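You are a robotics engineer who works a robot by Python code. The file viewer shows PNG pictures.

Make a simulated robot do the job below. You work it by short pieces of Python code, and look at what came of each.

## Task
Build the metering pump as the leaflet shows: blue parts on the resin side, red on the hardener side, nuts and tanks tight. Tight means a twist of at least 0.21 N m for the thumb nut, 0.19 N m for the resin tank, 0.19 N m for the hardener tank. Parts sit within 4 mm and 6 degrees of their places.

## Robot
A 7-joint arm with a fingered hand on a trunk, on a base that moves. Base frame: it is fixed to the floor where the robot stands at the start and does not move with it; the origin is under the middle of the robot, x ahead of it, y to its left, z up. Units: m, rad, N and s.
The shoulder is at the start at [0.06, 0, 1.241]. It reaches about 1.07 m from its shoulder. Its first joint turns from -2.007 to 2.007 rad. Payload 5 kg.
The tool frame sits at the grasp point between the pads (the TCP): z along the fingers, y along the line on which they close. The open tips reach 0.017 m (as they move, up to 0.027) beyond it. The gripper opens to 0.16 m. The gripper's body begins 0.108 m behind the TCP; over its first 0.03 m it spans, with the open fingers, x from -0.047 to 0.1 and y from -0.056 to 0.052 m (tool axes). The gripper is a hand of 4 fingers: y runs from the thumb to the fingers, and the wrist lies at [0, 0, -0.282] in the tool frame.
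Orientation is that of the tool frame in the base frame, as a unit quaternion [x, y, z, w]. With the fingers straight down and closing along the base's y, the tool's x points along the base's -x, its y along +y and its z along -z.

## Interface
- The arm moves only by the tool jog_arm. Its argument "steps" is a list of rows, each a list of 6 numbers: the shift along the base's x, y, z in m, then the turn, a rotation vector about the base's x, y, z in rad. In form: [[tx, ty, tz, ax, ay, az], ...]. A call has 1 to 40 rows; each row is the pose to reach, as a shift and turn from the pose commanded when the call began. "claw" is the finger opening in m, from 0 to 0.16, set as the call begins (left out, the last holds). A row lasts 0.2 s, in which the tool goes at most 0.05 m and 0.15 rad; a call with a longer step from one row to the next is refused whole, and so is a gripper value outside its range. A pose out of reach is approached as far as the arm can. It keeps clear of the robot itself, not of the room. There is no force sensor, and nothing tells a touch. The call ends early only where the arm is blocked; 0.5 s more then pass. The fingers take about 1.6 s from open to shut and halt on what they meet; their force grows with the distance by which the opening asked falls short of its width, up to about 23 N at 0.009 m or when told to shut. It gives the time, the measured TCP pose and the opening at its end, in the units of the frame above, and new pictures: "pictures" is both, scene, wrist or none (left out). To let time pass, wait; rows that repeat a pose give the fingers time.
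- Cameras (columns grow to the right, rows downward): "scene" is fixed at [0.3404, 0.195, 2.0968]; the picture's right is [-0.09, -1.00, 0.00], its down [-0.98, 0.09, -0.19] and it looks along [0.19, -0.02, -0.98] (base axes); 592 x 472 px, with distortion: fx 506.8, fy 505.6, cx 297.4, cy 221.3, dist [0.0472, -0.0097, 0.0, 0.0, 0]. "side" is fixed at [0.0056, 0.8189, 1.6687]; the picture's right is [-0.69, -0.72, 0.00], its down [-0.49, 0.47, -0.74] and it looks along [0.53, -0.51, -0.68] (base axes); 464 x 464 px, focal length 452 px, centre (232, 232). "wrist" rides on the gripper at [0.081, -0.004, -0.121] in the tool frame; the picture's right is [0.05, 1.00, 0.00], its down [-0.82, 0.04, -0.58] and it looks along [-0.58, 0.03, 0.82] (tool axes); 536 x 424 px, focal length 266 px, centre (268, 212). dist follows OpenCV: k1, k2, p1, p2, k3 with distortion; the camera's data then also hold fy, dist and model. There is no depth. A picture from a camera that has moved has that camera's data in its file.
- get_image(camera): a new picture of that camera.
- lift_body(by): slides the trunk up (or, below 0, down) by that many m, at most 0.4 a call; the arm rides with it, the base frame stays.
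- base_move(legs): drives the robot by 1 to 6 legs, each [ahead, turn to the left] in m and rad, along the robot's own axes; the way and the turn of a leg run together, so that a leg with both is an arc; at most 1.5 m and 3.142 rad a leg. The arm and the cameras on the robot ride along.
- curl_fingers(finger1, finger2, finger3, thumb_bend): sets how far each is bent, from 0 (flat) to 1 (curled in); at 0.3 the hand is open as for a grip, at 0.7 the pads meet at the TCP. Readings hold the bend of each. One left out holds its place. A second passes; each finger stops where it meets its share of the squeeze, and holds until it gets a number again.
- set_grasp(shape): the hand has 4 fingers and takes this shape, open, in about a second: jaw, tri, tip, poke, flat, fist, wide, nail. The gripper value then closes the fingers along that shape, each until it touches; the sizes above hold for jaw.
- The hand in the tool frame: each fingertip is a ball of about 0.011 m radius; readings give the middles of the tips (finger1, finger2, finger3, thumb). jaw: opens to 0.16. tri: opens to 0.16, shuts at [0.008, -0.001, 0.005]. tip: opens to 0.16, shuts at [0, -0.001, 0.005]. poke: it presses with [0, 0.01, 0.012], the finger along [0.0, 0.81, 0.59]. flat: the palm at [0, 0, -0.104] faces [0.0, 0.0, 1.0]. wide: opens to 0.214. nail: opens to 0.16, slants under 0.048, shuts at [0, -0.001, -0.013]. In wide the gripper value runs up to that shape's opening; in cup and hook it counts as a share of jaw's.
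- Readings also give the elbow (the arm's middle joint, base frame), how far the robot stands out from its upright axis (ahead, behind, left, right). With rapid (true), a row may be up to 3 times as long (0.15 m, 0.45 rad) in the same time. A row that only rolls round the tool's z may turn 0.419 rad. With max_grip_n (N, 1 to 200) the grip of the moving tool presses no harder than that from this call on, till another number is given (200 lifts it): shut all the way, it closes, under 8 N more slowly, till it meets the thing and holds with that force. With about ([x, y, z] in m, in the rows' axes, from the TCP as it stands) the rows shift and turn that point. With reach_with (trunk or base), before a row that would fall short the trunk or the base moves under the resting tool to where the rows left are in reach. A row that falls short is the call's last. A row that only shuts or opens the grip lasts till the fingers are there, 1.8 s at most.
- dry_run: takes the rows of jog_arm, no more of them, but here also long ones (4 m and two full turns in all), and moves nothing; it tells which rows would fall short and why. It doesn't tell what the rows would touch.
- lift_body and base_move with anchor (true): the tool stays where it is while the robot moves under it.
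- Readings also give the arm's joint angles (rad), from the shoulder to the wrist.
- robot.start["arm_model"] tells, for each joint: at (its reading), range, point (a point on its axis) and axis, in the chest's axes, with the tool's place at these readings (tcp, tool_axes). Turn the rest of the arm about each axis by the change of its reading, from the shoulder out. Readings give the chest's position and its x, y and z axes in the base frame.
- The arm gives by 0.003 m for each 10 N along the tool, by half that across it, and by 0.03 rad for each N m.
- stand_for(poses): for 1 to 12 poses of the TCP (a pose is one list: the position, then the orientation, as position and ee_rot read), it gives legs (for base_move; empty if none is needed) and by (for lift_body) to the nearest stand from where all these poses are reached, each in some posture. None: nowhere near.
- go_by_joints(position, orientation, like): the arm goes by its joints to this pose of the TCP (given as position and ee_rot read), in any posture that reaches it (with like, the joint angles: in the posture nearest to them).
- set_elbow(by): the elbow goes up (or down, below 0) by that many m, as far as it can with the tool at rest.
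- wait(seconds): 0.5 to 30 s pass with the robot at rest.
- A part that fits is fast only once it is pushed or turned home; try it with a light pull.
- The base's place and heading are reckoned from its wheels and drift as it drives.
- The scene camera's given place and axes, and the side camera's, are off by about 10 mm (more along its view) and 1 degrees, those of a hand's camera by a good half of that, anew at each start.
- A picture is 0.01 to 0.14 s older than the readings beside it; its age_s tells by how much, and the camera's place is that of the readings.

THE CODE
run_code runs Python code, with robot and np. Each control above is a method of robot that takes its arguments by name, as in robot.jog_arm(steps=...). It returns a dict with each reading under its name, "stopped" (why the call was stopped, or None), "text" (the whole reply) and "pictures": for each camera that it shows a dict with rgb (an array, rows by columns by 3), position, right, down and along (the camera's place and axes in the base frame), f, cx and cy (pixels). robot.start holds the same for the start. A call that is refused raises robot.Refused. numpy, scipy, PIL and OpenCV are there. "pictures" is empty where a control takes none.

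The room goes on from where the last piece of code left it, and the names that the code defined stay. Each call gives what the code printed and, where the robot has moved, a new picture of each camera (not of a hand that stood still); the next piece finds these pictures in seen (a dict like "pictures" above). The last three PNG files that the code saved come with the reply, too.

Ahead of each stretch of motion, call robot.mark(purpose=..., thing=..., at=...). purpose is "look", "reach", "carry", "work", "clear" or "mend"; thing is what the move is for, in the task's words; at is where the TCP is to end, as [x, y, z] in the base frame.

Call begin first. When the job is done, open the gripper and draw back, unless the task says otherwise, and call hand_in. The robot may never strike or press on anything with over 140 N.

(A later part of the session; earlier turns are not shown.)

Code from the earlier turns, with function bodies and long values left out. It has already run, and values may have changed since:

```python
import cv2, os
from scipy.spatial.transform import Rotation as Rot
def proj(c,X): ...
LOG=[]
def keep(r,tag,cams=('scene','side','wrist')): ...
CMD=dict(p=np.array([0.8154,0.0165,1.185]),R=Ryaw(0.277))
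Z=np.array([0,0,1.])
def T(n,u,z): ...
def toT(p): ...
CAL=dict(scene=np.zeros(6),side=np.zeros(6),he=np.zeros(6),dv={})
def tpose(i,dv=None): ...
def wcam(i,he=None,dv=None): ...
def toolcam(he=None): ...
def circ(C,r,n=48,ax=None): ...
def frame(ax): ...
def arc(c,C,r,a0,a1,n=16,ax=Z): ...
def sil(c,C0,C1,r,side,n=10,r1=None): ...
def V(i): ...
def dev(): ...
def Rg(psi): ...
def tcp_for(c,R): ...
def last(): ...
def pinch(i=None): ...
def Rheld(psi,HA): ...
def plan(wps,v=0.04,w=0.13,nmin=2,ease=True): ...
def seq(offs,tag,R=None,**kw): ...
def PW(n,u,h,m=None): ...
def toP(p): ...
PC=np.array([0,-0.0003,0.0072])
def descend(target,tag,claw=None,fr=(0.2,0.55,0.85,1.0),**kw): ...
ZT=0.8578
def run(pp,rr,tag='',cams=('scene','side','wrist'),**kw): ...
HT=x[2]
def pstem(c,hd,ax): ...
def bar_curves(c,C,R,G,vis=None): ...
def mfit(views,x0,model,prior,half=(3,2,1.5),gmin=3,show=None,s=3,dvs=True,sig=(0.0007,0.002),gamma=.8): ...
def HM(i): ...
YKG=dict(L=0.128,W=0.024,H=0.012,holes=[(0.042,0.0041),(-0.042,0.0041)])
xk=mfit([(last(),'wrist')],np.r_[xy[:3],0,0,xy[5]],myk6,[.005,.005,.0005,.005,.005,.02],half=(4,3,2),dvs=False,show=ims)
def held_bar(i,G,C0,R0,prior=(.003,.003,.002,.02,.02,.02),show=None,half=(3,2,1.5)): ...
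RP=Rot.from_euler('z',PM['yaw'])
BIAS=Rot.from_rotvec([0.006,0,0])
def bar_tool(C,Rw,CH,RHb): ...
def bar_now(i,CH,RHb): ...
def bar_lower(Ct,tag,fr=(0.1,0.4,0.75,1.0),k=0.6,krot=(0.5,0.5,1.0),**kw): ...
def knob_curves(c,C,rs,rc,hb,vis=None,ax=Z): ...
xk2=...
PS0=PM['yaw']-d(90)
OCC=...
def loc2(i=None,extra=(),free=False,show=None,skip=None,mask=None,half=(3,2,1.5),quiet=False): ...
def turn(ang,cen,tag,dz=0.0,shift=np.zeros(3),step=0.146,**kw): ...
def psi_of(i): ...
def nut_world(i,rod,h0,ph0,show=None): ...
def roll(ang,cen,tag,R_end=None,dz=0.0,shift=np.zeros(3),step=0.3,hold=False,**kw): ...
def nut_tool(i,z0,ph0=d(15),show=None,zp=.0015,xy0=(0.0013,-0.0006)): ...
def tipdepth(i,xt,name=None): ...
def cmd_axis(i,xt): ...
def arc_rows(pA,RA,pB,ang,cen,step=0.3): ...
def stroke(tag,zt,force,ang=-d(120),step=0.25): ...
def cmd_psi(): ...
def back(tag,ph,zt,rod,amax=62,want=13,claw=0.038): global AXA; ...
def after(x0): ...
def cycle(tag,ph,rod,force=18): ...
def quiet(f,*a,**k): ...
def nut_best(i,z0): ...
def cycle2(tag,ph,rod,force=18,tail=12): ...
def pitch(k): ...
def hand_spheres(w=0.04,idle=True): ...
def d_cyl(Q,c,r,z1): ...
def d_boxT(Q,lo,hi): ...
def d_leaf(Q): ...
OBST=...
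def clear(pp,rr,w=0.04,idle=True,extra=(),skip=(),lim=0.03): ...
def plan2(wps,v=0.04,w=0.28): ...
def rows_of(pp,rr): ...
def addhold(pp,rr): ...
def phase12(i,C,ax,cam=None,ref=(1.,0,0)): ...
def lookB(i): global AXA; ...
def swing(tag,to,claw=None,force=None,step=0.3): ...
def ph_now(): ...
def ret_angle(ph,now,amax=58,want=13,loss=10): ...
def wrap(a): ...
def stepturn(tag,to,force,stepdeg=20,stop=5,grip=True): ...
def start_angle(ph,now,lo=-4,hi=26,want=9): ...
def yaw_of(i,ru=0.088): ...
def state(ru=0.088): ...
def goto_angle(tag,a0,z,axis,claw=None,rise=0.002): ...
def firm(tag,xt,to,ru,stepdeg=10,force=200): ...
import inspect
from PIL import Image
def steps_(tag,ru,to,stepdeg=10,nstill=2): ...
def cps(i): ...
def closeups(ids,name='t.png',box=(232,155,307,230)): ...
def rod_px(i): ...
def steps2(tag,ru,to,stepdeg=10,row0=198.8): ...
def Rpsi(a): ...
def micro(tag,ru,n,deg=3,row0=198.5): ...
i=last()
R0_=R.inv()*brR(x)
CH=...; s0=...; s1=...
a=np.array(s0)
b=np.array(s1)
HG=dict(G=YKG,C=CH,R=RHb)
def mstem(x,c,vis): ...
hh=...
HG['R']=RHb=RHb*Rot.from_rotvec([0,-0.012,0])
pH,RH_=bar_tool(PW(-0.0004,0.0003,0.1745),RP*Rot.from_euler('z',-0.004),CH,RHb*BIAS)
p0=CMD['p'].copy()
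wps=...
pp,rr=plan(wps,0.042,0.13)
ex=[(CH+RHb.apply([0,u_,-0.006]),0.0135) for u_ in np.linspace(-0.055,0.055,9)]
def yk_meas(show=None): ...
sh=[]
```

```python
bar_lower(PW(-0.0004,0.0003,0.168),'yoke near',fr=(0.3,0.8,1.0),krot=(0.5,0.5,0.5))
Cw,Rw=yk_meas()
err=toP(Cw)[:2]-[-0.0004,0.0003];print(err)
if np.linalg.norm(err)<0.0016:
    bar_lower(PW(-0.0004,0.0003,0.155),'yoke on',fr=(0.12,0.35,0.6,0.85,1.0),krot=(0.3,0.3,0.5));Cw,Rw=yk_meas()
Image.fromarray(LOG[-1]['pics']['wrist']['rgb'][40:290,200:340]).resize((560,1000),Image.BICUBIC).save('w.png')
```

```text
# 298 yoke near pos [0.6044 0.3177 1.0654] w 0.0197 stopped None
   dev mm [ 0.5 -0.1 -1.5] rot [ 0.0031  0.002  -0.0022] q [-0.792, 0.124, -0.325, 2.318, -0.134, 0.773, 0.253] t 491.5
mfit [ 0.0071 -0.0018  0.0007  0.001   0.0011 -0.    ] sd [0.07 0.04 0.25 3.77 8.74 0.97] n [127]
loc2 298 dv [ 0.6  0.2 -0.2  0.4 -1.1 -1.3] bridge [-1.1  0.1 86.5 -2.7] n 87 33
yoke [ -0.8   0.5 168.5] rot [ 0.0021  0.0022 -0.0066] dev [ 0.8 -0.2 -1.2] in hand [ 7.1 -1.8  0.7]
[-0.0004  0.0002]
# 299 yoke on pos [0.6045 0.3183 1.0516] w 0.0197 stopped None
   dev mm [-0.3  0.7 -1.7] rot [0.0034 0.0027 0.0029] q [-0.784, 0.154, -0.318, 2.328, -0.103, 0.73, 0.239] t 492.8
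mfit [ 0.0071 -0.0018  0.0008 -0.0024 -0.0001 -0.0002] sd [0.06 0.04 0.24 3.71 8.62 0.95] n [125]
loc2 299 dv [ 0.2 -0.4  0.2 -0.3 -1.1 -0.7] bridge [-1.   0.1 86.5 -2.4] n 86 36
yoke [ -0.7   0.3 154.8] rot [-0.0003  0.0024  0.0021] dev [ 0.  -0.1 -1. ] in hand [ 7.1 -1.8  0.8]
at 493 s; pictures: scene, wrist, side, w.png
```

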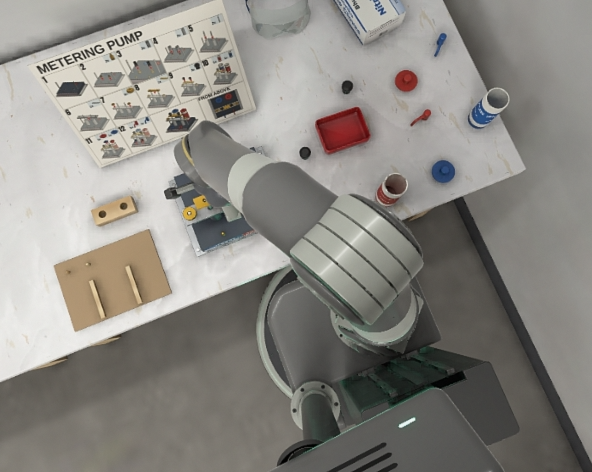

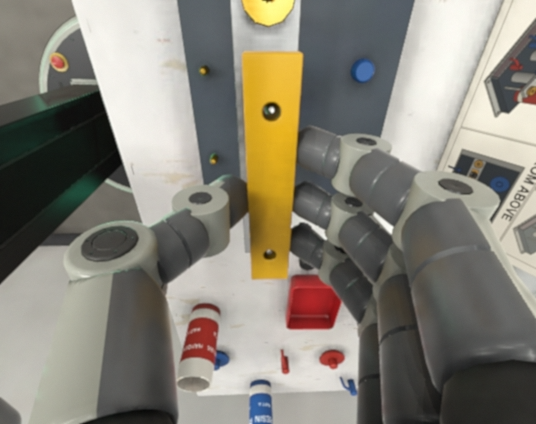

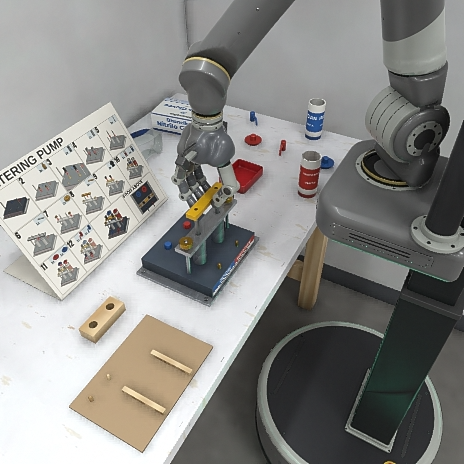

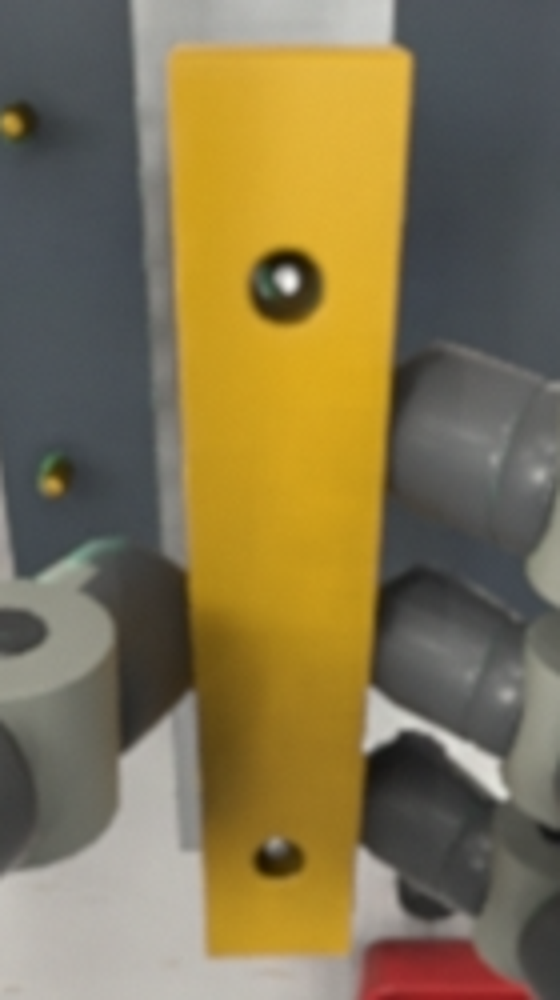

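```python
bar_lower(PW(-0.0004,0.0003,0.1383),'yoke seat',fr=(0.25,0.6,0.85,1.0),krot=(0.2,0.2,0.3));Cw,Rw=yk_meas()
Image.fromarray(LOG[-1]['pics']['wrist']['rgb'][40:290,200:340]).resize((560,1000),Image.BICUBIC).save('w.png')
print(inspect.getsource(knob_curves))
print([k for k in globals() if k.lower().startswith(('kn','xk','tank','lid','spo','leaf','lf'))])
```

```text
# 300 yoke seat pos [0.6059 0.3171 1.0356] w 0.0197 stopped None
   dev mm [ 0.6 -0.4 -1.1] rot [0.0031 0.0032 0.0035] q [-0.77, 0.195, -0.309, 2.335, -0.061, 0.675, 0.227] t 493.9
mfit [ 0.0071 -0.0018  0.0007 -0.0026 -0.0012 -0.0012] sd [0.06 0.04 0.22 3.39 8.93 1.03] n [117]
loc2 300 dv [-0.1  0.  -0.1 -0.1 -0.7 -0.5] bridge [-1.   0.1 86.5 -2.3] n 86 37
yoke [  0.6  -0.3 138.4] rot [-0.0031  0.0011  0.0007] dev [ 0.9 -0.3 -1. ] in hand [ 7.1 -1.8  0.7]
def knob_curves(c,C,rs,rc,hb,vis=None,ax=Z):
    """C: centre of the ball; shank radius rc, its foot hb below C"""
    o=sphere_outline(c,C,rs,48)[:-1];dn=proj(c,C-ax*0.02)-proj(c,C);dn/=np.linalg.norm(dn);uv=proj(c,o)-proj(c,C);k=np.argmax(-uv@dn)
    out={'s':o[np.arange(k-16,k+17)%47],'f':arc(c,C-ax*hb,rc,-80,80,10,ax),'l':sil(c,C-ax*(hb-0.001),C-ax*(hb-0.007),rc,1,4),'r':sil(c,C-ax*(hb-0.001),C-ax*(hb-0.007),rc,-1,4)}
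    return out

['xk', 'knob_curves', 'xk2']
at 494 s; pictures: scene, wrist, side, w.png
```

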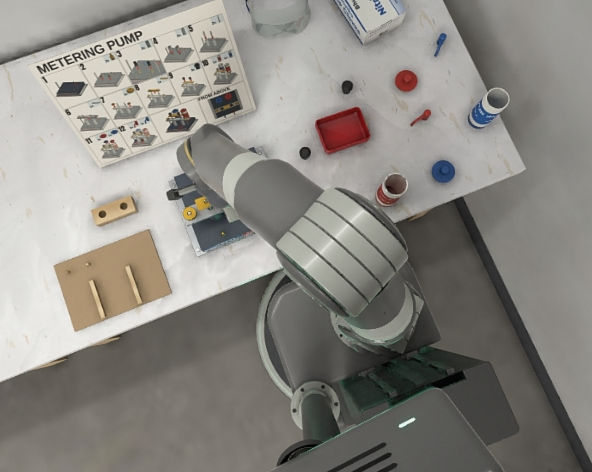

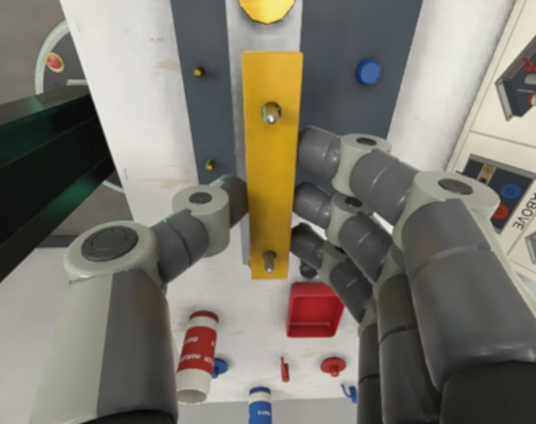

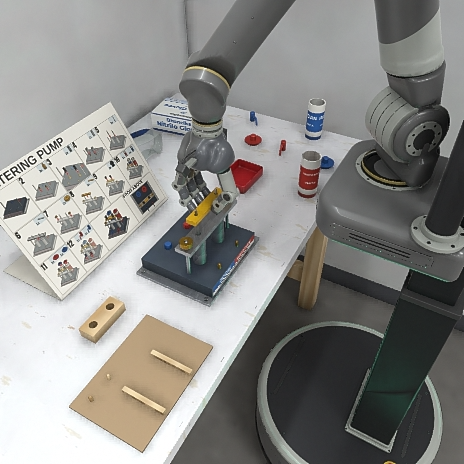

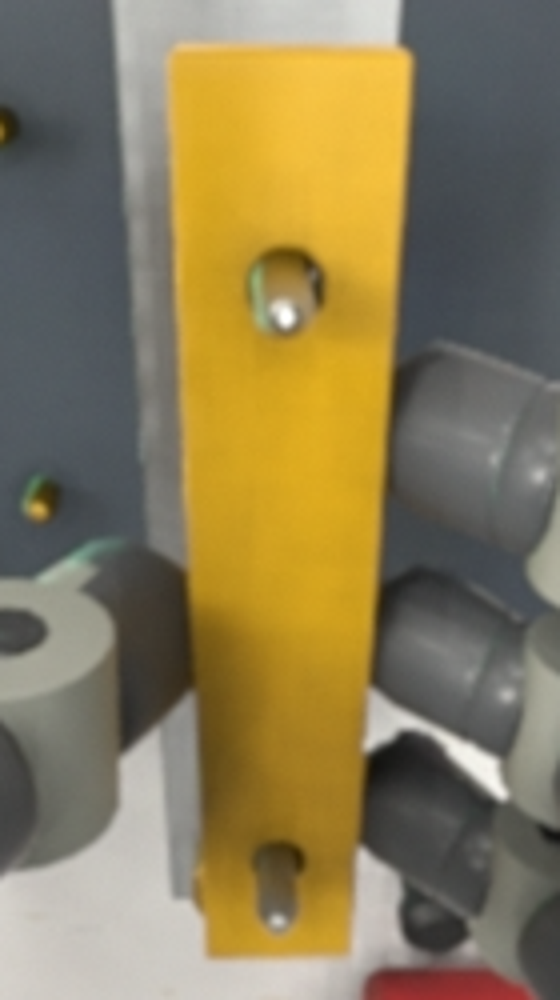

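```python
robot.mark(purpose='clear',thing='yellow yoke',at=[float(v) for v in CMD['p']])
r=robot.set_grasp(shape='tip');e=keep(r,'tip');e['cp']=CMD['p'].copy();e['cR']=CMD['R']
print(xk,xk2)
def myP(x,c,vis): return bar_curves(c,PW(*x[:3]),RP*Rot.from_euler('ZXY',[x[5],x[3],x[4]]),YKG,vis)
quiet(loc2,last(),extra=[((0,0.088),0.017,0.086,0.102)])
xyk=mfit([(last(),'wrist')],[0,0,0.138,0,0,0],myP,(.002,.002,.002,.02,.03,.02),dvs=False)
ims=[]
for j,nm in ((264,'kn2'),(269,'kn2'),(278,'kn2'),(275,'kn2'),(269,'kn1'),(278,'kn1')):
    c=wcam(j);C=T(0.7394,-0.0788,0.875) if nm=='kn2' else T(0.8655,-0.245,0.875);u_,v_=proj(c,C).astype(int)
    a=LOG[j]['pics']['wrist']['rgb'][v_-22:v_+22,u_-22:u_+22].astype(float);a=255*np.clip(a/140,0,1)**0.8
    ims.append(np.array(Image.fromarray(a.astype(np.uint8)).resize((440,440),Image.BICUBIC)))
Image.fromarray(np.vstack([np.hstack(ims[:3]),np.hstack(ims[3:])])).save('t.png')
a=LOG[-1]['pics']['side']['rgb'][100:300,0:170];Image.fromarray(a).resize((1190,1400),Image.LANCZOS).save('s.png')
```

```text
# 301 tip pos [0.6061 0.3172 1.0353] w 0.1588 stopped None
[ 0.5632  0.4747  0.8834 -0.0041 -0.0061 -0.0404] [0.7314 0.1344 0.8788 0.0144 0.0109 0.0216]
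mfit [-0.      0.0001  0.138  -0.0092  0.0138 -0.0044] sd [ 0.04  0.06  0.22  3.44 14.49  0.85] n [162]
at 495 s; pictures: scene, wrist, side, t.png, s.png
```

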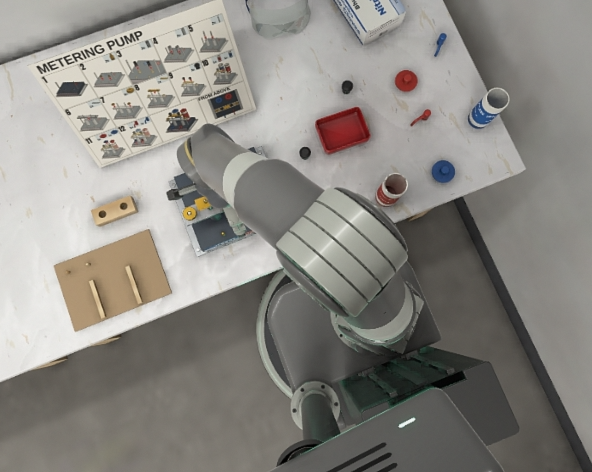

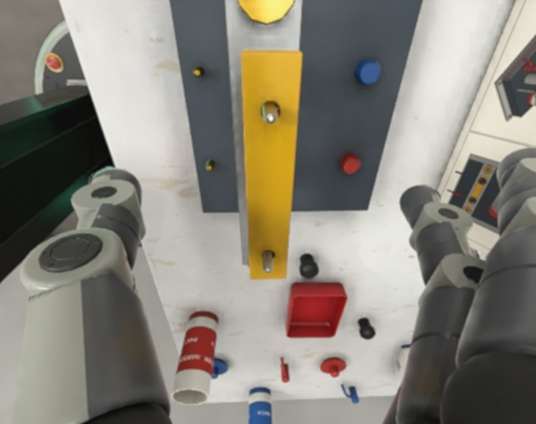

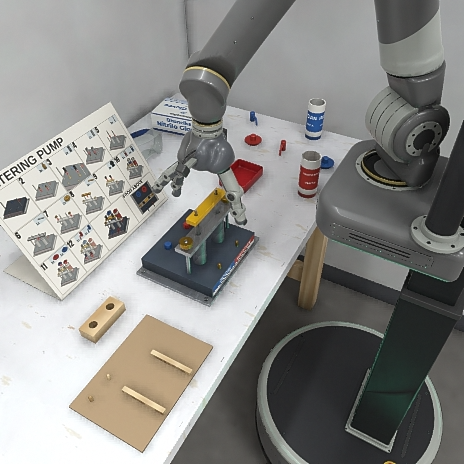

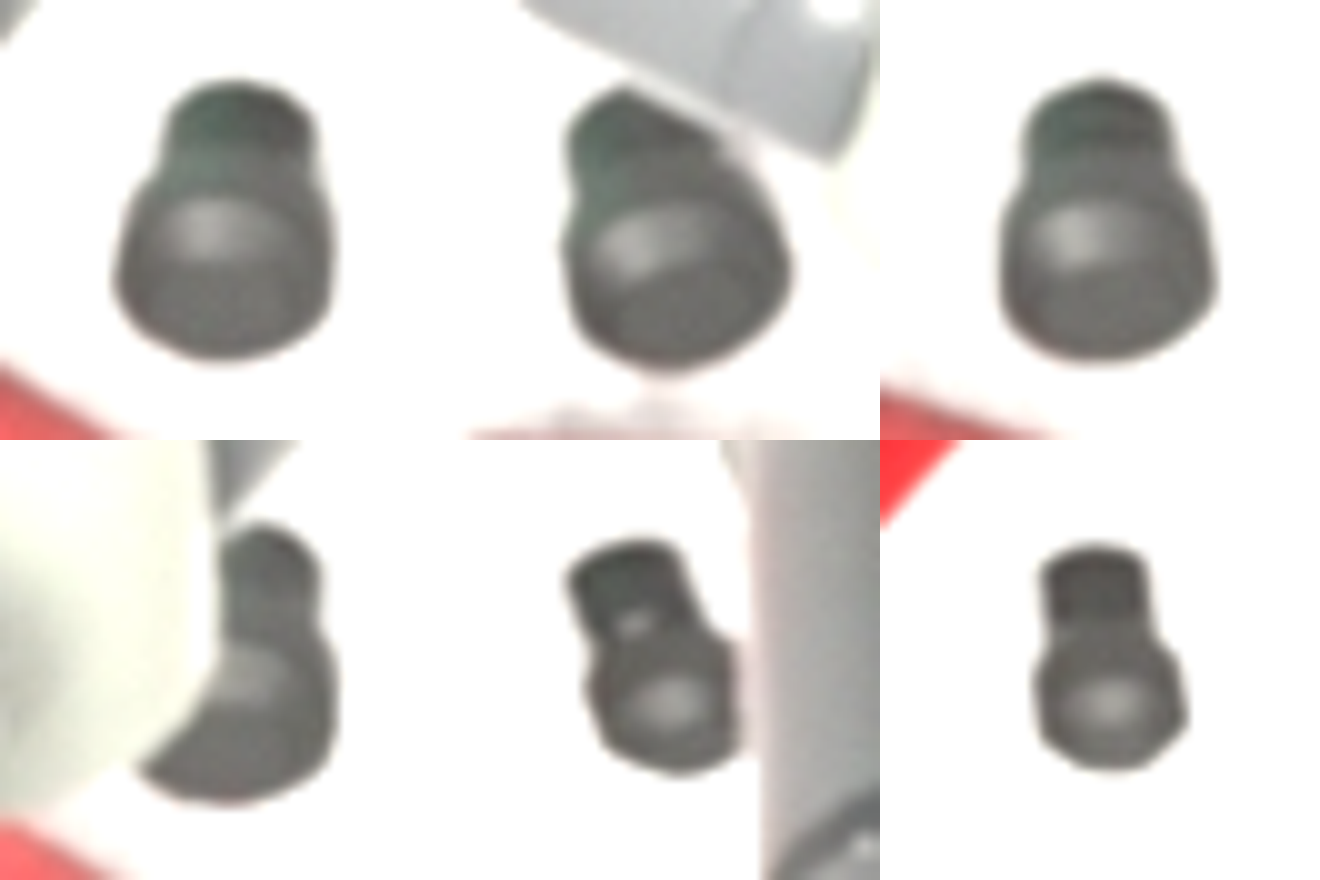

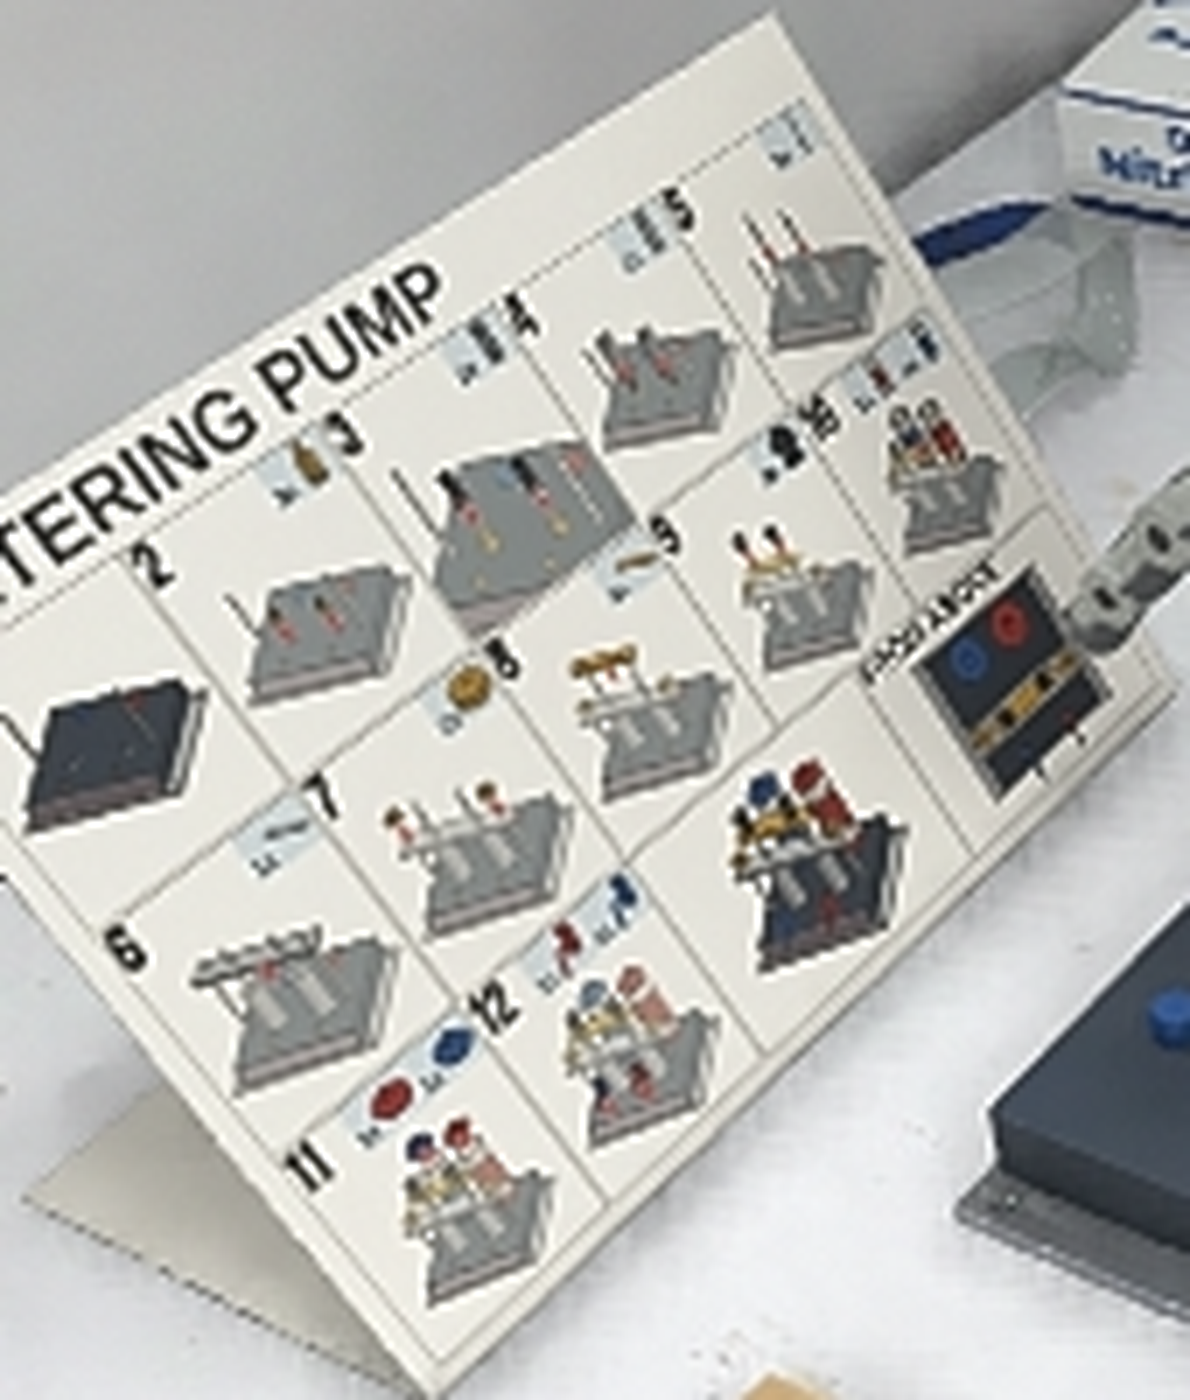

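```python
def best_views(C,n=8,minsep=0.02,start=90):
    out=[]
    for j in range(start,len(LOG)):
        if 'wrist' not in LOG[j]['pics']: continue
        c=wcam(j);dd=(C-c['position'])@c['along']
        if dd<0.05: continue
        u_,v_=proj(c,C)
        if not(25<u_<510 and 25<v_<400): continue
        if HM(j)[int(v_)-6:int(v_)+7,int(u_)-6:int(u_)+7].any(): continue
        out.append((np.linalg.norm(C-c['position']),j,c['position']))
    out.sort(key=lambda t:t[0]);sel=[]
    for t in out:
        if all(np.linalg.norm(t[2]-s[2])>minsep for s in sel): sel.append(t)
        if len(sel)>=n: break
    return [(s[1],round(s[0],3)) for s in sel]
def crops(C,ids,rad=0.03,name='t.png',top=140,size=400,cols=4):
    ims=[]
    for j in ids:
        c=wcam(j);u_,v_=proj(c,C).astype(int);k=int(rad*266/((C-c['position'])@c['along']))+2
        a=np.pad(LOG[j]['pics']['wrist']['rgb'],((k,k),(k,k),(0,0)))[v_:v_+2*k,u_:u_+2*k].astype(float);a=255*np.clip(a/top,0,1)**0.8
        ims.append(np.array(Image.fromarray(a.astype(np.uint8)).resize((size,size),Image.BICUBIC)))
    while len(ims)%cols: ims.append(ims[0]*0)
    Image.fromarray(np.vstack([np.hstack(ims[k:k+cols]) for k in range(0,len(ims),cols)])).save(name)
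K2=T(0.7394,-0.0788,0.875);vs=best_views(K2,8,0.04);print(vs);crops(K2,[v[0] for v in vs],0.026)
```

```text
[(138, np.float64(0.306)), (292, np.float64(0.328)), (277, np.float64(0.334)), (97, np.float64(0.377)), (301, np.float64(0.409)), (233, np.float64(0.459)), (256, np.float64(0.46))]
at 495 s; pictures: t.png
```

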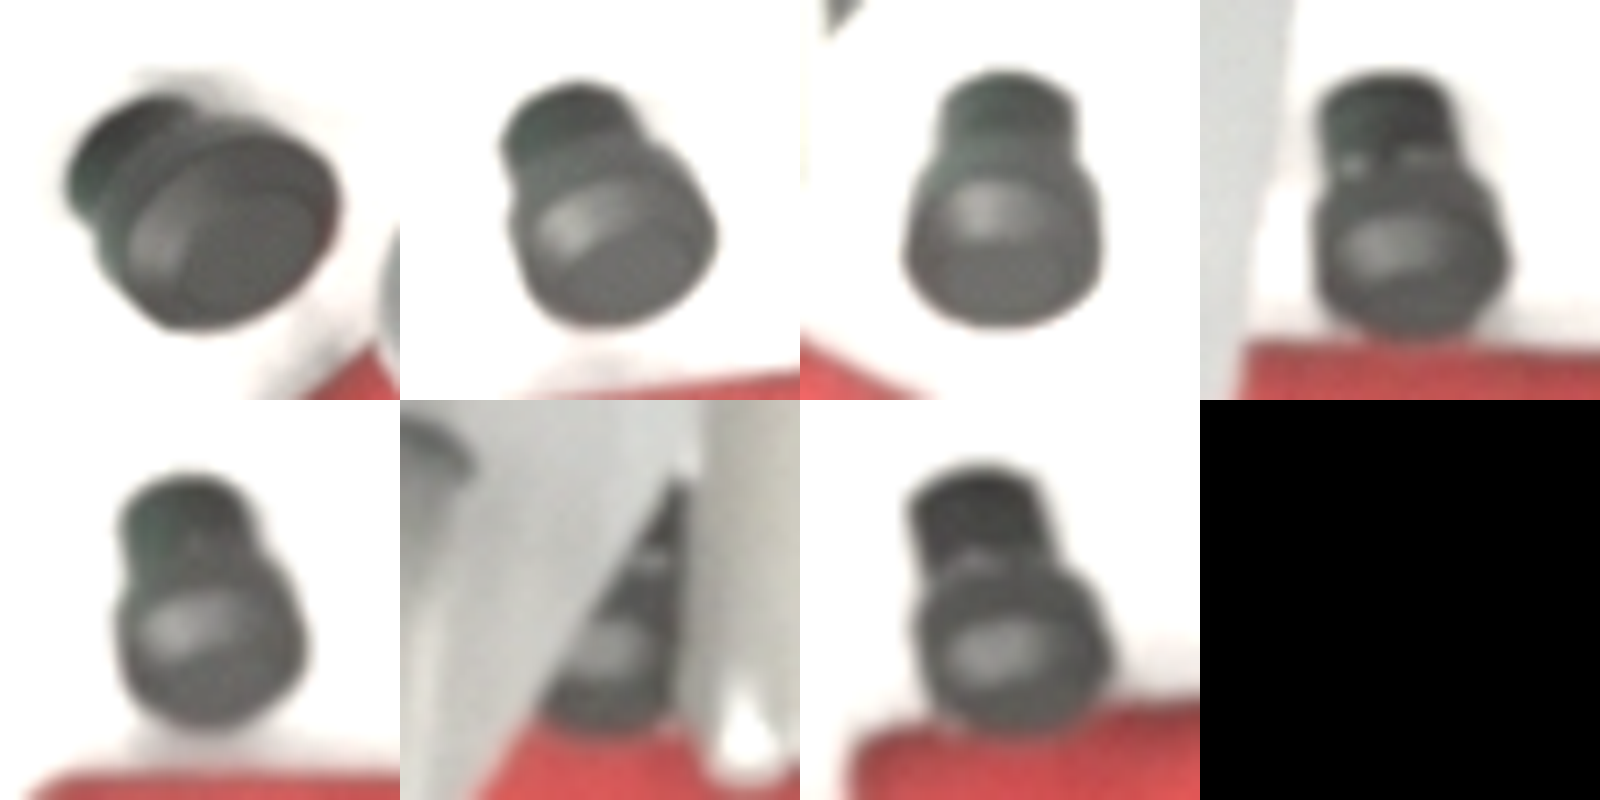

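```python
def rev_curves(c,C,prof,ax=Z,vis=None,inner=(),nseg=12,npt=3,nl=4):
    """outline of a solid of revolution; prof = [(z,r)] from the foot C along ax; inner = vertices whose whole circle shows"""
    ax=frame(ax);v=c['position']-C;Hc=v@ax;v=v-ax*Hc;D=np.linalg.norm(v);v=v/D;b=np.cross(ax,v)
    pt=lambda z,r,t:C+np.outer(np.atleast_1d(z)*np.ones(len(t)),ax)+(np.atleast_1d(r)*np.cos(t))[:,None]*v+(np.atleast_1d(r)*np.sin(t))[:,None]*b
    def piece(key):
        if key[0]=='c': k,j=key[1:];return pt(prof[k][0],prof[k][1],2*np.pi*(j+(np.arange(npt)+0.5)/npt)/nseg)
        k,s,j,m=key[1:];(z0,r0),(z1,r1)=prof[k],prof[k+1];sl=(r1-r0)/(z1-z0);cs=np.clip((r0+sl*(Hc-z0))/D,-1,1);f=(j+(np.arange(nl)+0.5)/nl)/m
        return pt(z0+f*(z1-z0),r0+f*(r1-r0),np.full(nl,s*np.arccos(cs)))
    if vis is None:
        t=np.linspace(0,2*np.pi,48,endpoint=False);cir=[proj(c,pt(z,r,t)) for z,r in prof];hulls=[cv2.convexHull(np.vstack(cir[k:k+2]).astype(np.float32)) for k in range(len(prof)-1)]
        keys=[('c',k,j) for k in range(len(prof)) for j in range(nseg)]
        for k in range(len(prof)-1):
            (z0,r0),(z1,r1)=prof[k],prof[k+1]
            if z1-z0>0.002 and abs((r0+(r1-r0)/(z1-z0)*(Hc-z0))/D)<0.95:
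                m=max(1,int(round((z1-z0)/0.008)));keys+=[('s',k,s,j,m) for s in (1,-1) for j in range(m)]
        vis=[]
        for key in keys:
            uv=proj(c,piece(key));dep=max(cv2.pointPolygonTest(h_,(float(q[0]),float(q[1])),True) for h_ in hulls for q in uv)
            if dep<0.35 or (key[0]=='c' and key[1] in inner): vis.append(key)
    return {k:piece(k) for k in vis}
def kprof(g): return [(0,g[0]),(g[1]-0.0001,g[0]),(g[1],g[2]),(g[3],g[4]),(g[5],g[6])]
KG0=[0.0103,0.014,0.0125,0.025,0.014,0.030,0.010]
def mkn(x,c,vis): return rev_curves(c,T(x[0],x[1],ZT+x[2]),kprof(x[3:]),Z,vis)
def hcat(sh,name):
    sh=[np.array(s) for s in sh];hh=max(s.shape[0] for s in sh);Image.fromarray(np.hstack([np.pad(s,((0,hh-s.shape[0]),(0,4),(0,0))) for s in sh])).save(name)
sh=[];xkn=mfit([(j,'wrist') for j in (138,292,277,97,301,256,264,278)],[0.7394,-0.0788,0,*KG0],mkn,(.003,.003,.0005,.002,.004,.002,.004,.002,.003,.002),half=(3,2,2,1.5,1.5),show=sh,s=5,gmin=6)
hcat(sh,'t.png')
```

```text
mfit [ 0.7387 -0.0782  0.0002  0.0107  0.0186  0.0141  0.0275  0.0142  0.0308  0.0113] sd [0.34 0.55 0.46 0.09 0.71 0.13 0.25 0.11 0.62 0.58] n [56, 72, 75, 66, 72, 62, 70, 78]
at 495 s; pictures: none, as the robot has not moved
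```

View t.png

```text
The path t.png is not an absolute path, it should start with `/`. Maybe you meant /t.png?
```

```python
import os;print(os.getcwd())
KG=list(xkn[3:]);hcat(sh[:4],'t1.png')
K1=T(0.8655,-0.245,0.875);vs=best_views(K1,6,0.03);print(vs)
mk2=lambda x,c,vis:rev_curves(c,T(x[0],x[1],ZT+x[2]),kprof(KG),Z,vis)
sh=[];xk1=mfit([(v[0],'wrist') for v in vs],[0.8655,-0.245,0],mk2,(.004,.004,.0005),half=(4,3,2,1.5),show=sh,s=5,gmin=6);hcat(sh,'t2.png')
```

```text
/workdir/runs/start0
[(116, np.float64(0.495)), (285, np.float64(0.496)), (97, np.float64(0.55)), (301, np.float64(0.571)), (233, np.float64(0.637)), (246, np.float64(0.638))]
mfit [ 0.8642 -0.245  -0.0001] sd [0.61 0.92 0.42] n [66, 50, 72, 69, 72, 72]
at 495 s; pictures: t1.png, t2.png
```

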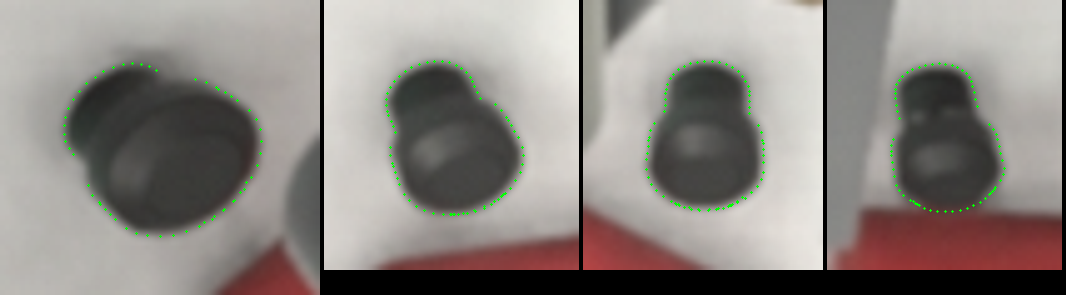

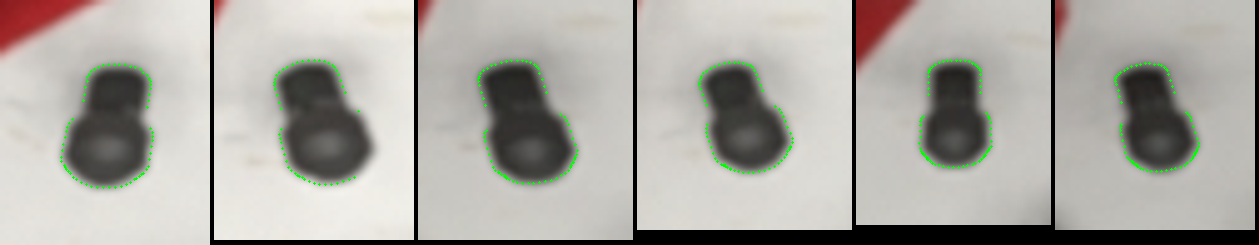

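```python
OBST['yoke']=(lambda Q:np.linalg.norm(np.maximum(np.abs((Q-PW(0,0,0.132))@RP.as_matrix())-[0.012,0.064,0.006],0),axis=1))
K2=T(xkn[0],xkn[1],ZT);RK=Rg(PS0);gK=K2+Z*0.0228
robot.mark(purpose='reach',thing='first black knob',at=[float(v) for v in tcp_for(gK,RK)])
hv=tcp_for(gK+Z*0.024,RK)
wps=[(PW(0,-0.04,0.165),None),(PW(0.008,-0.12,0.15),RK),(hv+Z*0.04+RP.apply([-0.008,0.012,0]),RK),(hv,RK)]
pp,rr=plan(wps,0.042,0.13);clear(pp,rr,0.046,lim=0.025)
run(pp,rr,'knob2 hover',claw=0.046)
sh=[];xq=mfit([(last(),'wrist')],[xkn[0],xkn[1],0],mk2,(.003,.003,.0005),half=(5,3,2,1.5),show=sh,s=5,gmin=6,dvs=False)
xq2=mfit([(last(),'wrist'),(138,'wrist'),(292,'wrist'),(277,'wrist'),(97,'wrist')],np.r_[xq,KG],mkn,(.003,.003,.0005,.001,.003,.001,.003,.001,.002,.002),half=(3,2,1.5),show=sh,s=5,gmin=6);hcat(sh[:2],'t.png')
```

```text
clearance pisR 16 mm at row 1/10 [0.0, -0.036, 0.007]
  clearance yoke 9 mm at row 0/10 [0.0, -0.036, 0.007]
  clearance kn2 7 mm at row 9/10 [0.0, -0.036, 0.007]
# 302 knob2 hover pos [0.733  0.1335 0.909 ] w 0.045 stopped None
   dev mm [ 2.7 -1.3 -2.8] rot [ 0.0004 -0.0013  0.0007] q [-0.136, 0.559, -0.246, 2.274, 0.391, 0.344, -0.632] t 497.3
mfit [ 0.738  -0.0792  0.0007] sd [0.08 0.21 0.36] n [44]
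mfit [ 0.7384 -0.0783  0.0007  0.0107  0.0185  0.014   0.0274  0.0143  0.0312  0.0107] sd [0.37 0.54 0.46 0.11 0.86 0.12 0.29 0.11 0.89 0.9 ] n [44, 50, 72, 72, 72]
at 497 s; pictures: scene, wrist, side, t.png
```

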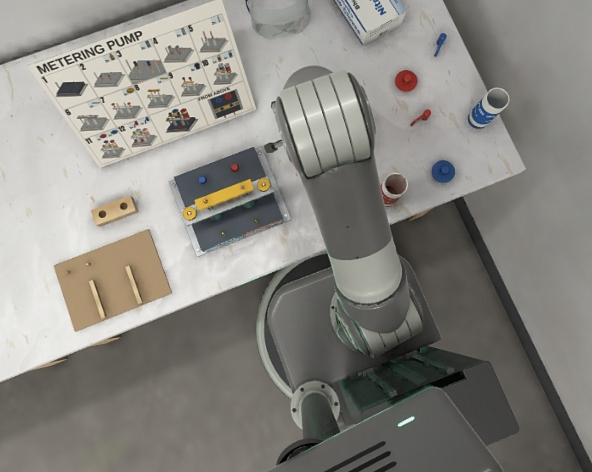

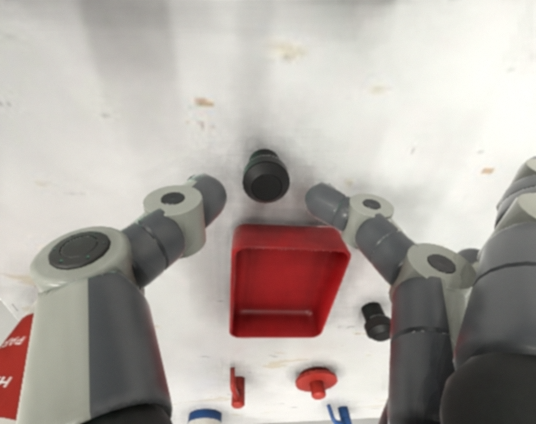

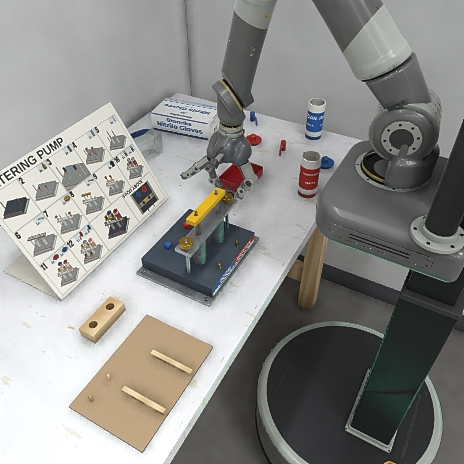

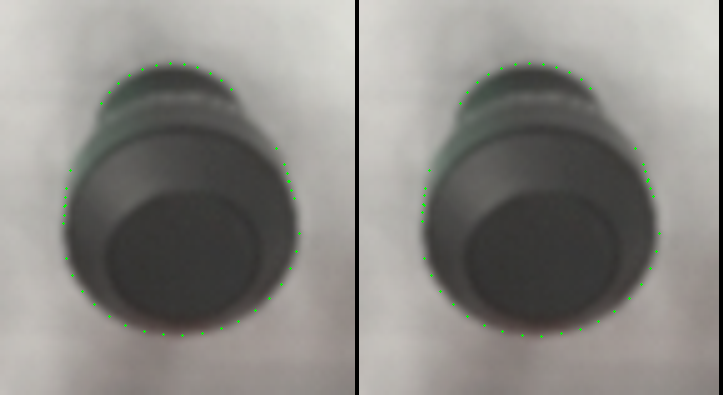

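```python
def mkn(x,c,vis): return rev_curves(c,T(x[0],x[1],ZT+x[2]),kprof(x[3:]),Z,vis,inner=(3,4) if np.linalg.norm(c['position']-T(x[0],x[1],ZT))<0.25 else ())
sh=[];xq2=mfit([(last(),'wrist'),(138,'wrist'),(292,'wrist'),(277,'wrist'),(97,'wrist'),(256,'wrist')],np.r_[xq[:2],0.0003,0.0107,0.017,0.0128,0.0268,0.0143,0.0322,0.009],mkn,(.003,.003,.0005,.001,.003,.001,.003,.001,.002,.002),half=(2.5,2,1.5,1.5),show=sh,s=5,gmin=2);hcat(sh[:4],'t.png')
KG=list(xq2[3:]);mk2=lambda x,c,vis:mkn(np.r_[x,KG],c,vis)
xq=mfit([(last(),'wrist')],xq2[:3],mk2,(.003,.003,.0005),half=(2,1.5),gmin=2,dvs=False)
```

```text
mfit [ 0.7384 -0.0784  0.0005  0.0108  0.0184  0.014   0.0272  0.0143  0.0326  0.0092] sd [0.35 0.54 0.45 0.1  0.76 0.12 0.25 0.08 0.24 0.09] n [75, 50, 64, 72, 72, 66]
mfit [ 0.738  -0.0791  0.001 ] sd [0.06 0.18 0.33] n [75]
at 497 s; pictures: t.png
```

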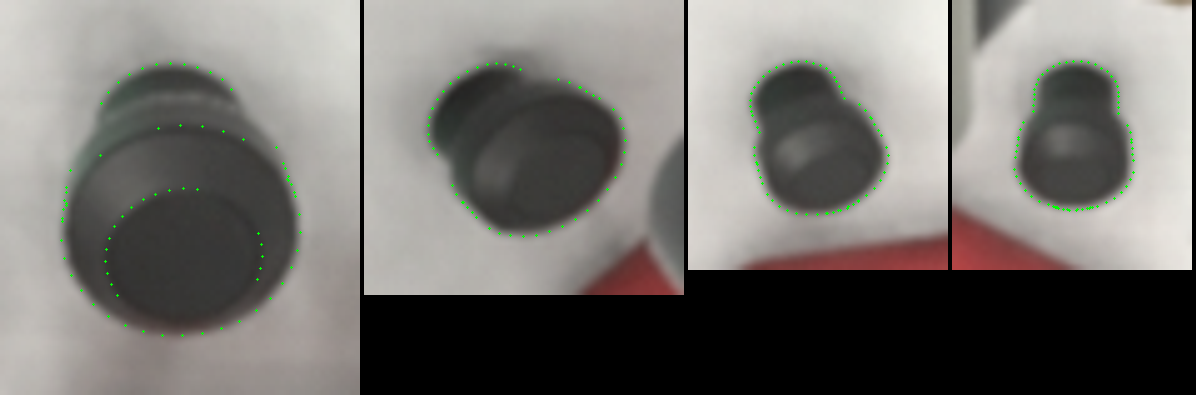

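```python
KZ=0.0226
def kn_tool(i,F0,a0,prior=(.002,.002,.001,.03,.03),show=None,half=(3,2,1.5)):
    m=lambda x,c,vis:rev_curves(c,x[:3]-frame([x[3],x[4],-1])*KZ,kprof(KG),frame([x[3],x[4],-1]),vis,inner=(3,4))
    x=mfit([(i,'tool')],np.r_[F0,a0],m,prior,half=half,gmin=2,dvs=False,show=show,s=5);return x
gK=T(xq[0],xq[1],ZT+0.0005)+Z*KZ
descend(gK,'knob2 straddle')
p,R=tpose(last());a_=R.inv().apply(Z);sh=[];xt=kn_tool(last(),R.inv().apply(gK-p),a_[:2],prior=(.002,.002,.0007,.003,.003),show=sh);print(xt[:3]-PC,toT(pinch()))
o=R.apply(xt[:3]-PC-[0.0008,0,0]);o[2]=np.clip(o[2],-0.002,0.002);print(o)
seq([o]*5,'knob2 grip',claw=0.0,max_grip_n=6)
xt=kn_tool(last(),PC+[0.0008,0,0],a_[:2],show=sh);hcat(sh,'t.png');print(LOG[-1]['r']['fingertips'])
```

```text
# 303 knob2 straddle pos [0.7316 0.1339 0.8895] w 0.0465 stopped None
   dev mm [ 2.3 -0.3 -0.1] rot [ 0.002  -0.0025  0.0007] q [-0.093, 0.606, -0.197, 2.271, 0.428, 0.286, -0.642] t 498.4
mfit [ 0.0018 -0.0017  0.0083  0.0013  0.0561] sd [0.2  0.05 0.33 2.55 2.54] n [75]
[ 0.0018 -0.0014  0.0011] [ 0.7401 -0.0796  0.8823]
[-0.0016  0.0005 -0.0012]
# 304 knob2 grip pos [0.7299 0.1339 0.8883] w 0.0261 stopped None
   dev mm [ 2.2 -0.9 -0.1] rot [ 0.002  -0.0025  0.0007] q [-0.089, 0.606, -0.192, 2.276, 0.433, 0.278, -0.642] t 499.9
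mfit [ 0.0007 -0.0022  0.0067  0.0008  0.0271] sd [0.28 0.11 0.48 5.15 6.06] n [55]
[[0.0298, 0.1147, -0.0077], [-0.0001, 0.0209, 0.0062], [-0.0299, 0.1201, -0.0096], [-0.0003, -0.0272, 0.0042]]
at 500 s; pictures: scene, wrist, side, t.png
```

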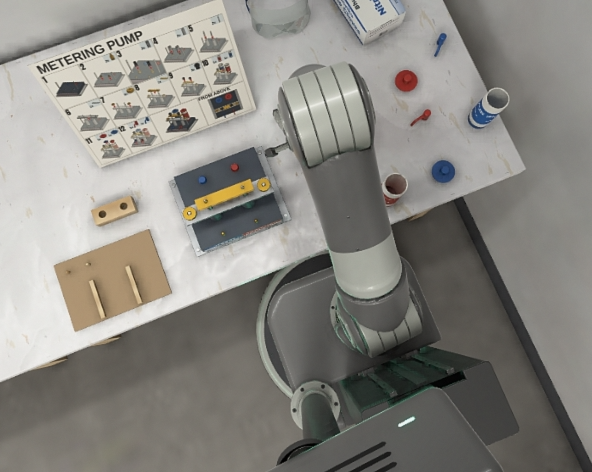

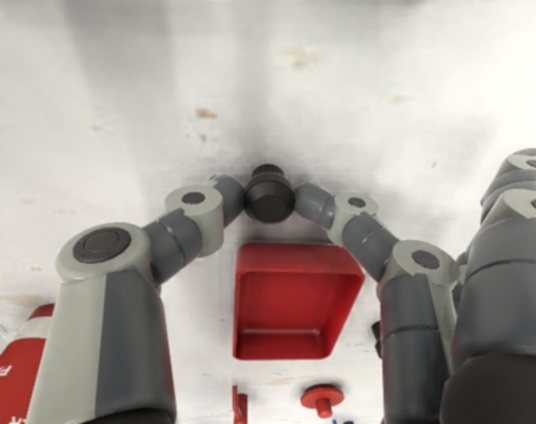

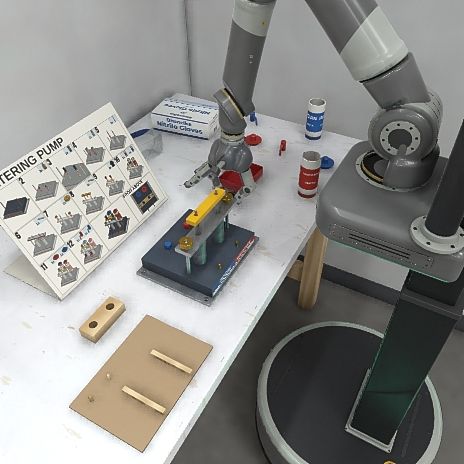

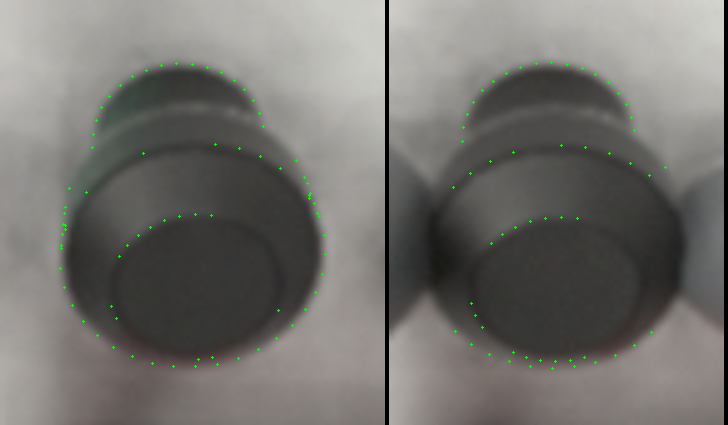

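```python
robot.mark(purpose='carry',thing='first black knob: onto the resin-side piston stem',at=[float(v) for v in PW(0,0.042,0.168)])
seq([Z*0.003,Z*0.01,Z*0.02,Z*0.028],'knob2 lift',max_grip_n=8)
sh=[];xt=kn_tool(last(),xt[:3],xt[3:],show=sh,prior=(.002,.002,.001,.04,.04));hcat(sh,'t.png');print(LOG[-1]['r']['fingertips'])
# stems as seen after the yoke was set
def mtip(x,c,vis):
    tp=PW(*x[:3]);return {'l':sil(c,tp-Z*0.013,tp-Z*0.004,.0029,1,5),'r':sil(c,tp-Z*0.013,tp-Z*0.004,.0029,-1,5),'t':arc(c,tp-Z*0.002,0.0026,110,250,7)}
for u_ in (0.0422,-0.0415):
    s2=[];print(mfit([(301,'wrist'),(300,'wrist')],[0,u_,0.153],mtip,(.001,.001,.0007),half=(2,1.5),dvs=False,show=s2,s=8));sh+=s2[:1]
hcat(sh,'t.png')
```

```text
# 305 knob2 lift pos [0.7272 0.1345 0.9149] w 0.0244 stopped None
   dev mm [-0.5 -0.3 -1.5] rot [ 0.002  -0.0025  0.0007] q [-0.145, 0.536, -0.251, 2.292, 0.379, 0.347, -0.62] t 501.2
mfit [ 0.0007 -0.0017  0.0068  0.0008  0.0496] sd [0.3  0.1  0.51 5.52 5.87] n [51]
[[0.0301, 0.1025, 0.0012], [-0.0001, 0.0209, 0.0062], [-0.0306, 0.1064, -0.0005], [0.0005, -0.0261, 0.004]]
mfit [-0.0003  0.0419  0.1531] sd [0.09 0.28 0.66] n [13, 10]
[-0.0003  0.0419  0.1531]
mfit [-0.0002 -0.0411  0.1529] sd [0.12 0.61 0.56] n [10, 15]
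[-0.0002 -0.0411  0.1529]
at 501 s; pictures: scene, wrist, side, t.png
```

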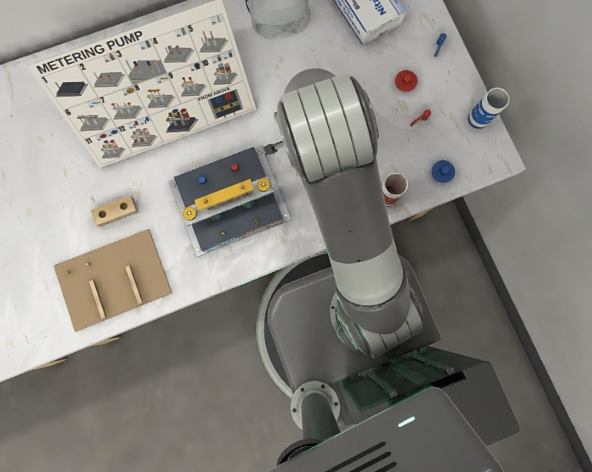

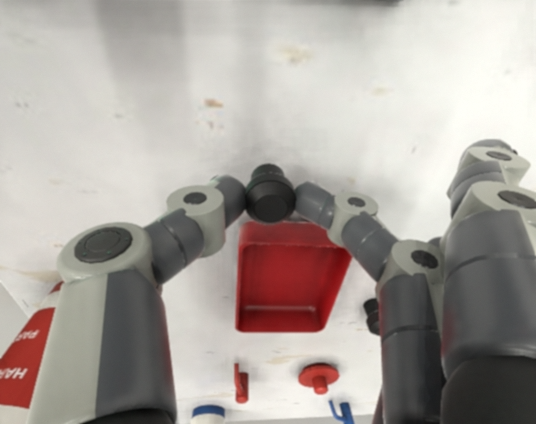

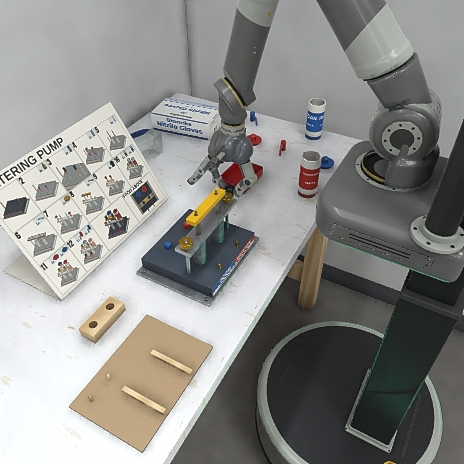

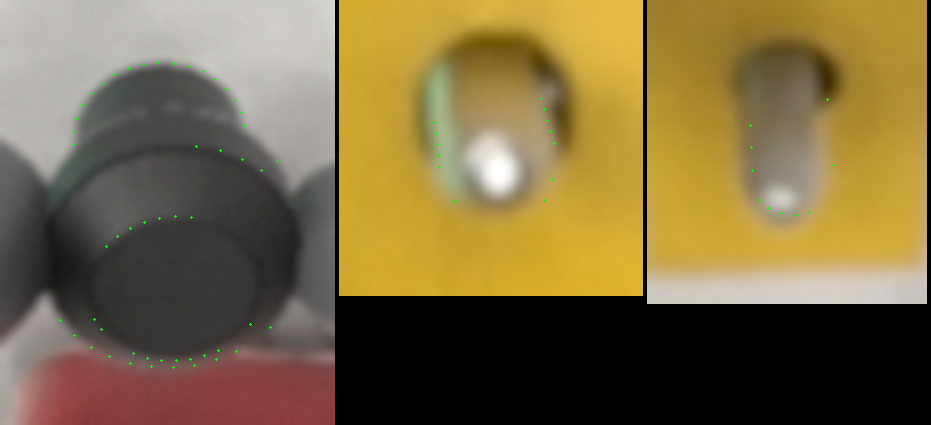

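```python
KA=frame([xt[3],xt[4],-1]);KF=xt[:3]-KA*KZ;KX=xt.copy()
def kn_carry(u_,first):
    R_=Rheld(PS0,KA);pH=PW(-0.0003,u_,0.162)-R_.apply(KF);p0=CMD['p'].copy()
    wps=first+[(pH+Z*0.02+RP.apply([0.004,-0.05,0]),R_),(pH,R_)]
    pp,rr=plan(wps,0.042,0.13);clear(pp,rr,0.025,extra=[(KF+KA*0.008,0.011)],lim=0.02,skip=('kn2',) if u_>0 else ('kn1','kn2'));return pp,rr
def kn_meas(show=None,refit=True):
    global KA,KF,KX
    i=last()
    if refit: KX=quiet(kn_tool,i,KX[:3],KX[3:],prior=(.001,.001,.001,.02,.02),show=show,half=(2,1.5));KA=frame([KX[3],KX[4],-1]);KF=KX[:3]-KA*KZ
    c=toolcam();M=np.zeros((424,536),np.uint8);cv2.fillConvexPoly(M,cv2.convexHull(proj(c,np.vstack([circ(KF+KA*z,0.016,24,KA) if False else arc(c,KF+KA*z,0.016,0,360,24,KA) for z in (0,0.033)])).astype(np.int32)),1)
    LOG[i]['mask']=((HM(i))|(M>0)).astype(np.uint8)
    loc2(i,extra=[((0,0.088),0.017,0.086,0.102)],show=show,quiet=True)
    p,R=tpose(i);F=toP(p+R.apply(KF));print('knob foot',(1000*F).round(1),'axis',RP.inv().apply(R.apply(KA)).round(3),'in hand',(1000*KX[:3]).round(1),KX[3:].round(3),'dev',(1000*dev()).round(1),'dv',(1000*CAL['dv'][i]).round(1));return F
OCC['box'].append(((0,0,0.132),(0.013,0.065,0.007)))
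p0=CMD['p'].copy();pp,rr=kn_carry(0.0419,[(p0+Z*0.08+RP.apply([-0.01,0.01,0]),None),(PW(0.025,-0.10,0.205),None)])
run(pp,rr,'knob over B');sh=[];F=kn_meas(sh);Image.fromarray(np.array(sh[1])).save('t.png')
xy_=mfit([(last(),'wrist')],xyk,myP,(.002,.002,.001,.01,.01,.02),dvs=False);print(xy_-xyk)
```

```text
clearance pisB 6 mm at row 11/12 [0.001, -0.002, 0.021]
# 306 knob over B pos [0.5907 0.3612 1.0876] w 0.0243 stopped None
   dev mm [-0.4 -2.4 -0.6] rot [-0.0021 -0.0023 -0.0022] q [-0.803, 0.124, -0.206, 2.236, -0.234, 0.864, 0.36] t 504.0
knob foot [ -1.7  39.4 161.7] axis [-0.002  0.005  1.   ] in hand [ 1.  -1.7  6.3] [0.002 0.05 ] dev [-0.6 -2.9 -0.7] dv [ 0.1 -0.2 -0.4 -1.3 -0.9 -0.9]
mfit [ 0.0002 -0.0014  0.1378 -0.0023  0.0123 -0.0035] sd [0.07 0.24 0.5  5.25 9.17 1.43] n [105]
[ 0.0002 -0.0015 -0.0001  0.0069 -0.0015  0.0009]
at 504 s; pictures: scene, wrist, side, t.png
```

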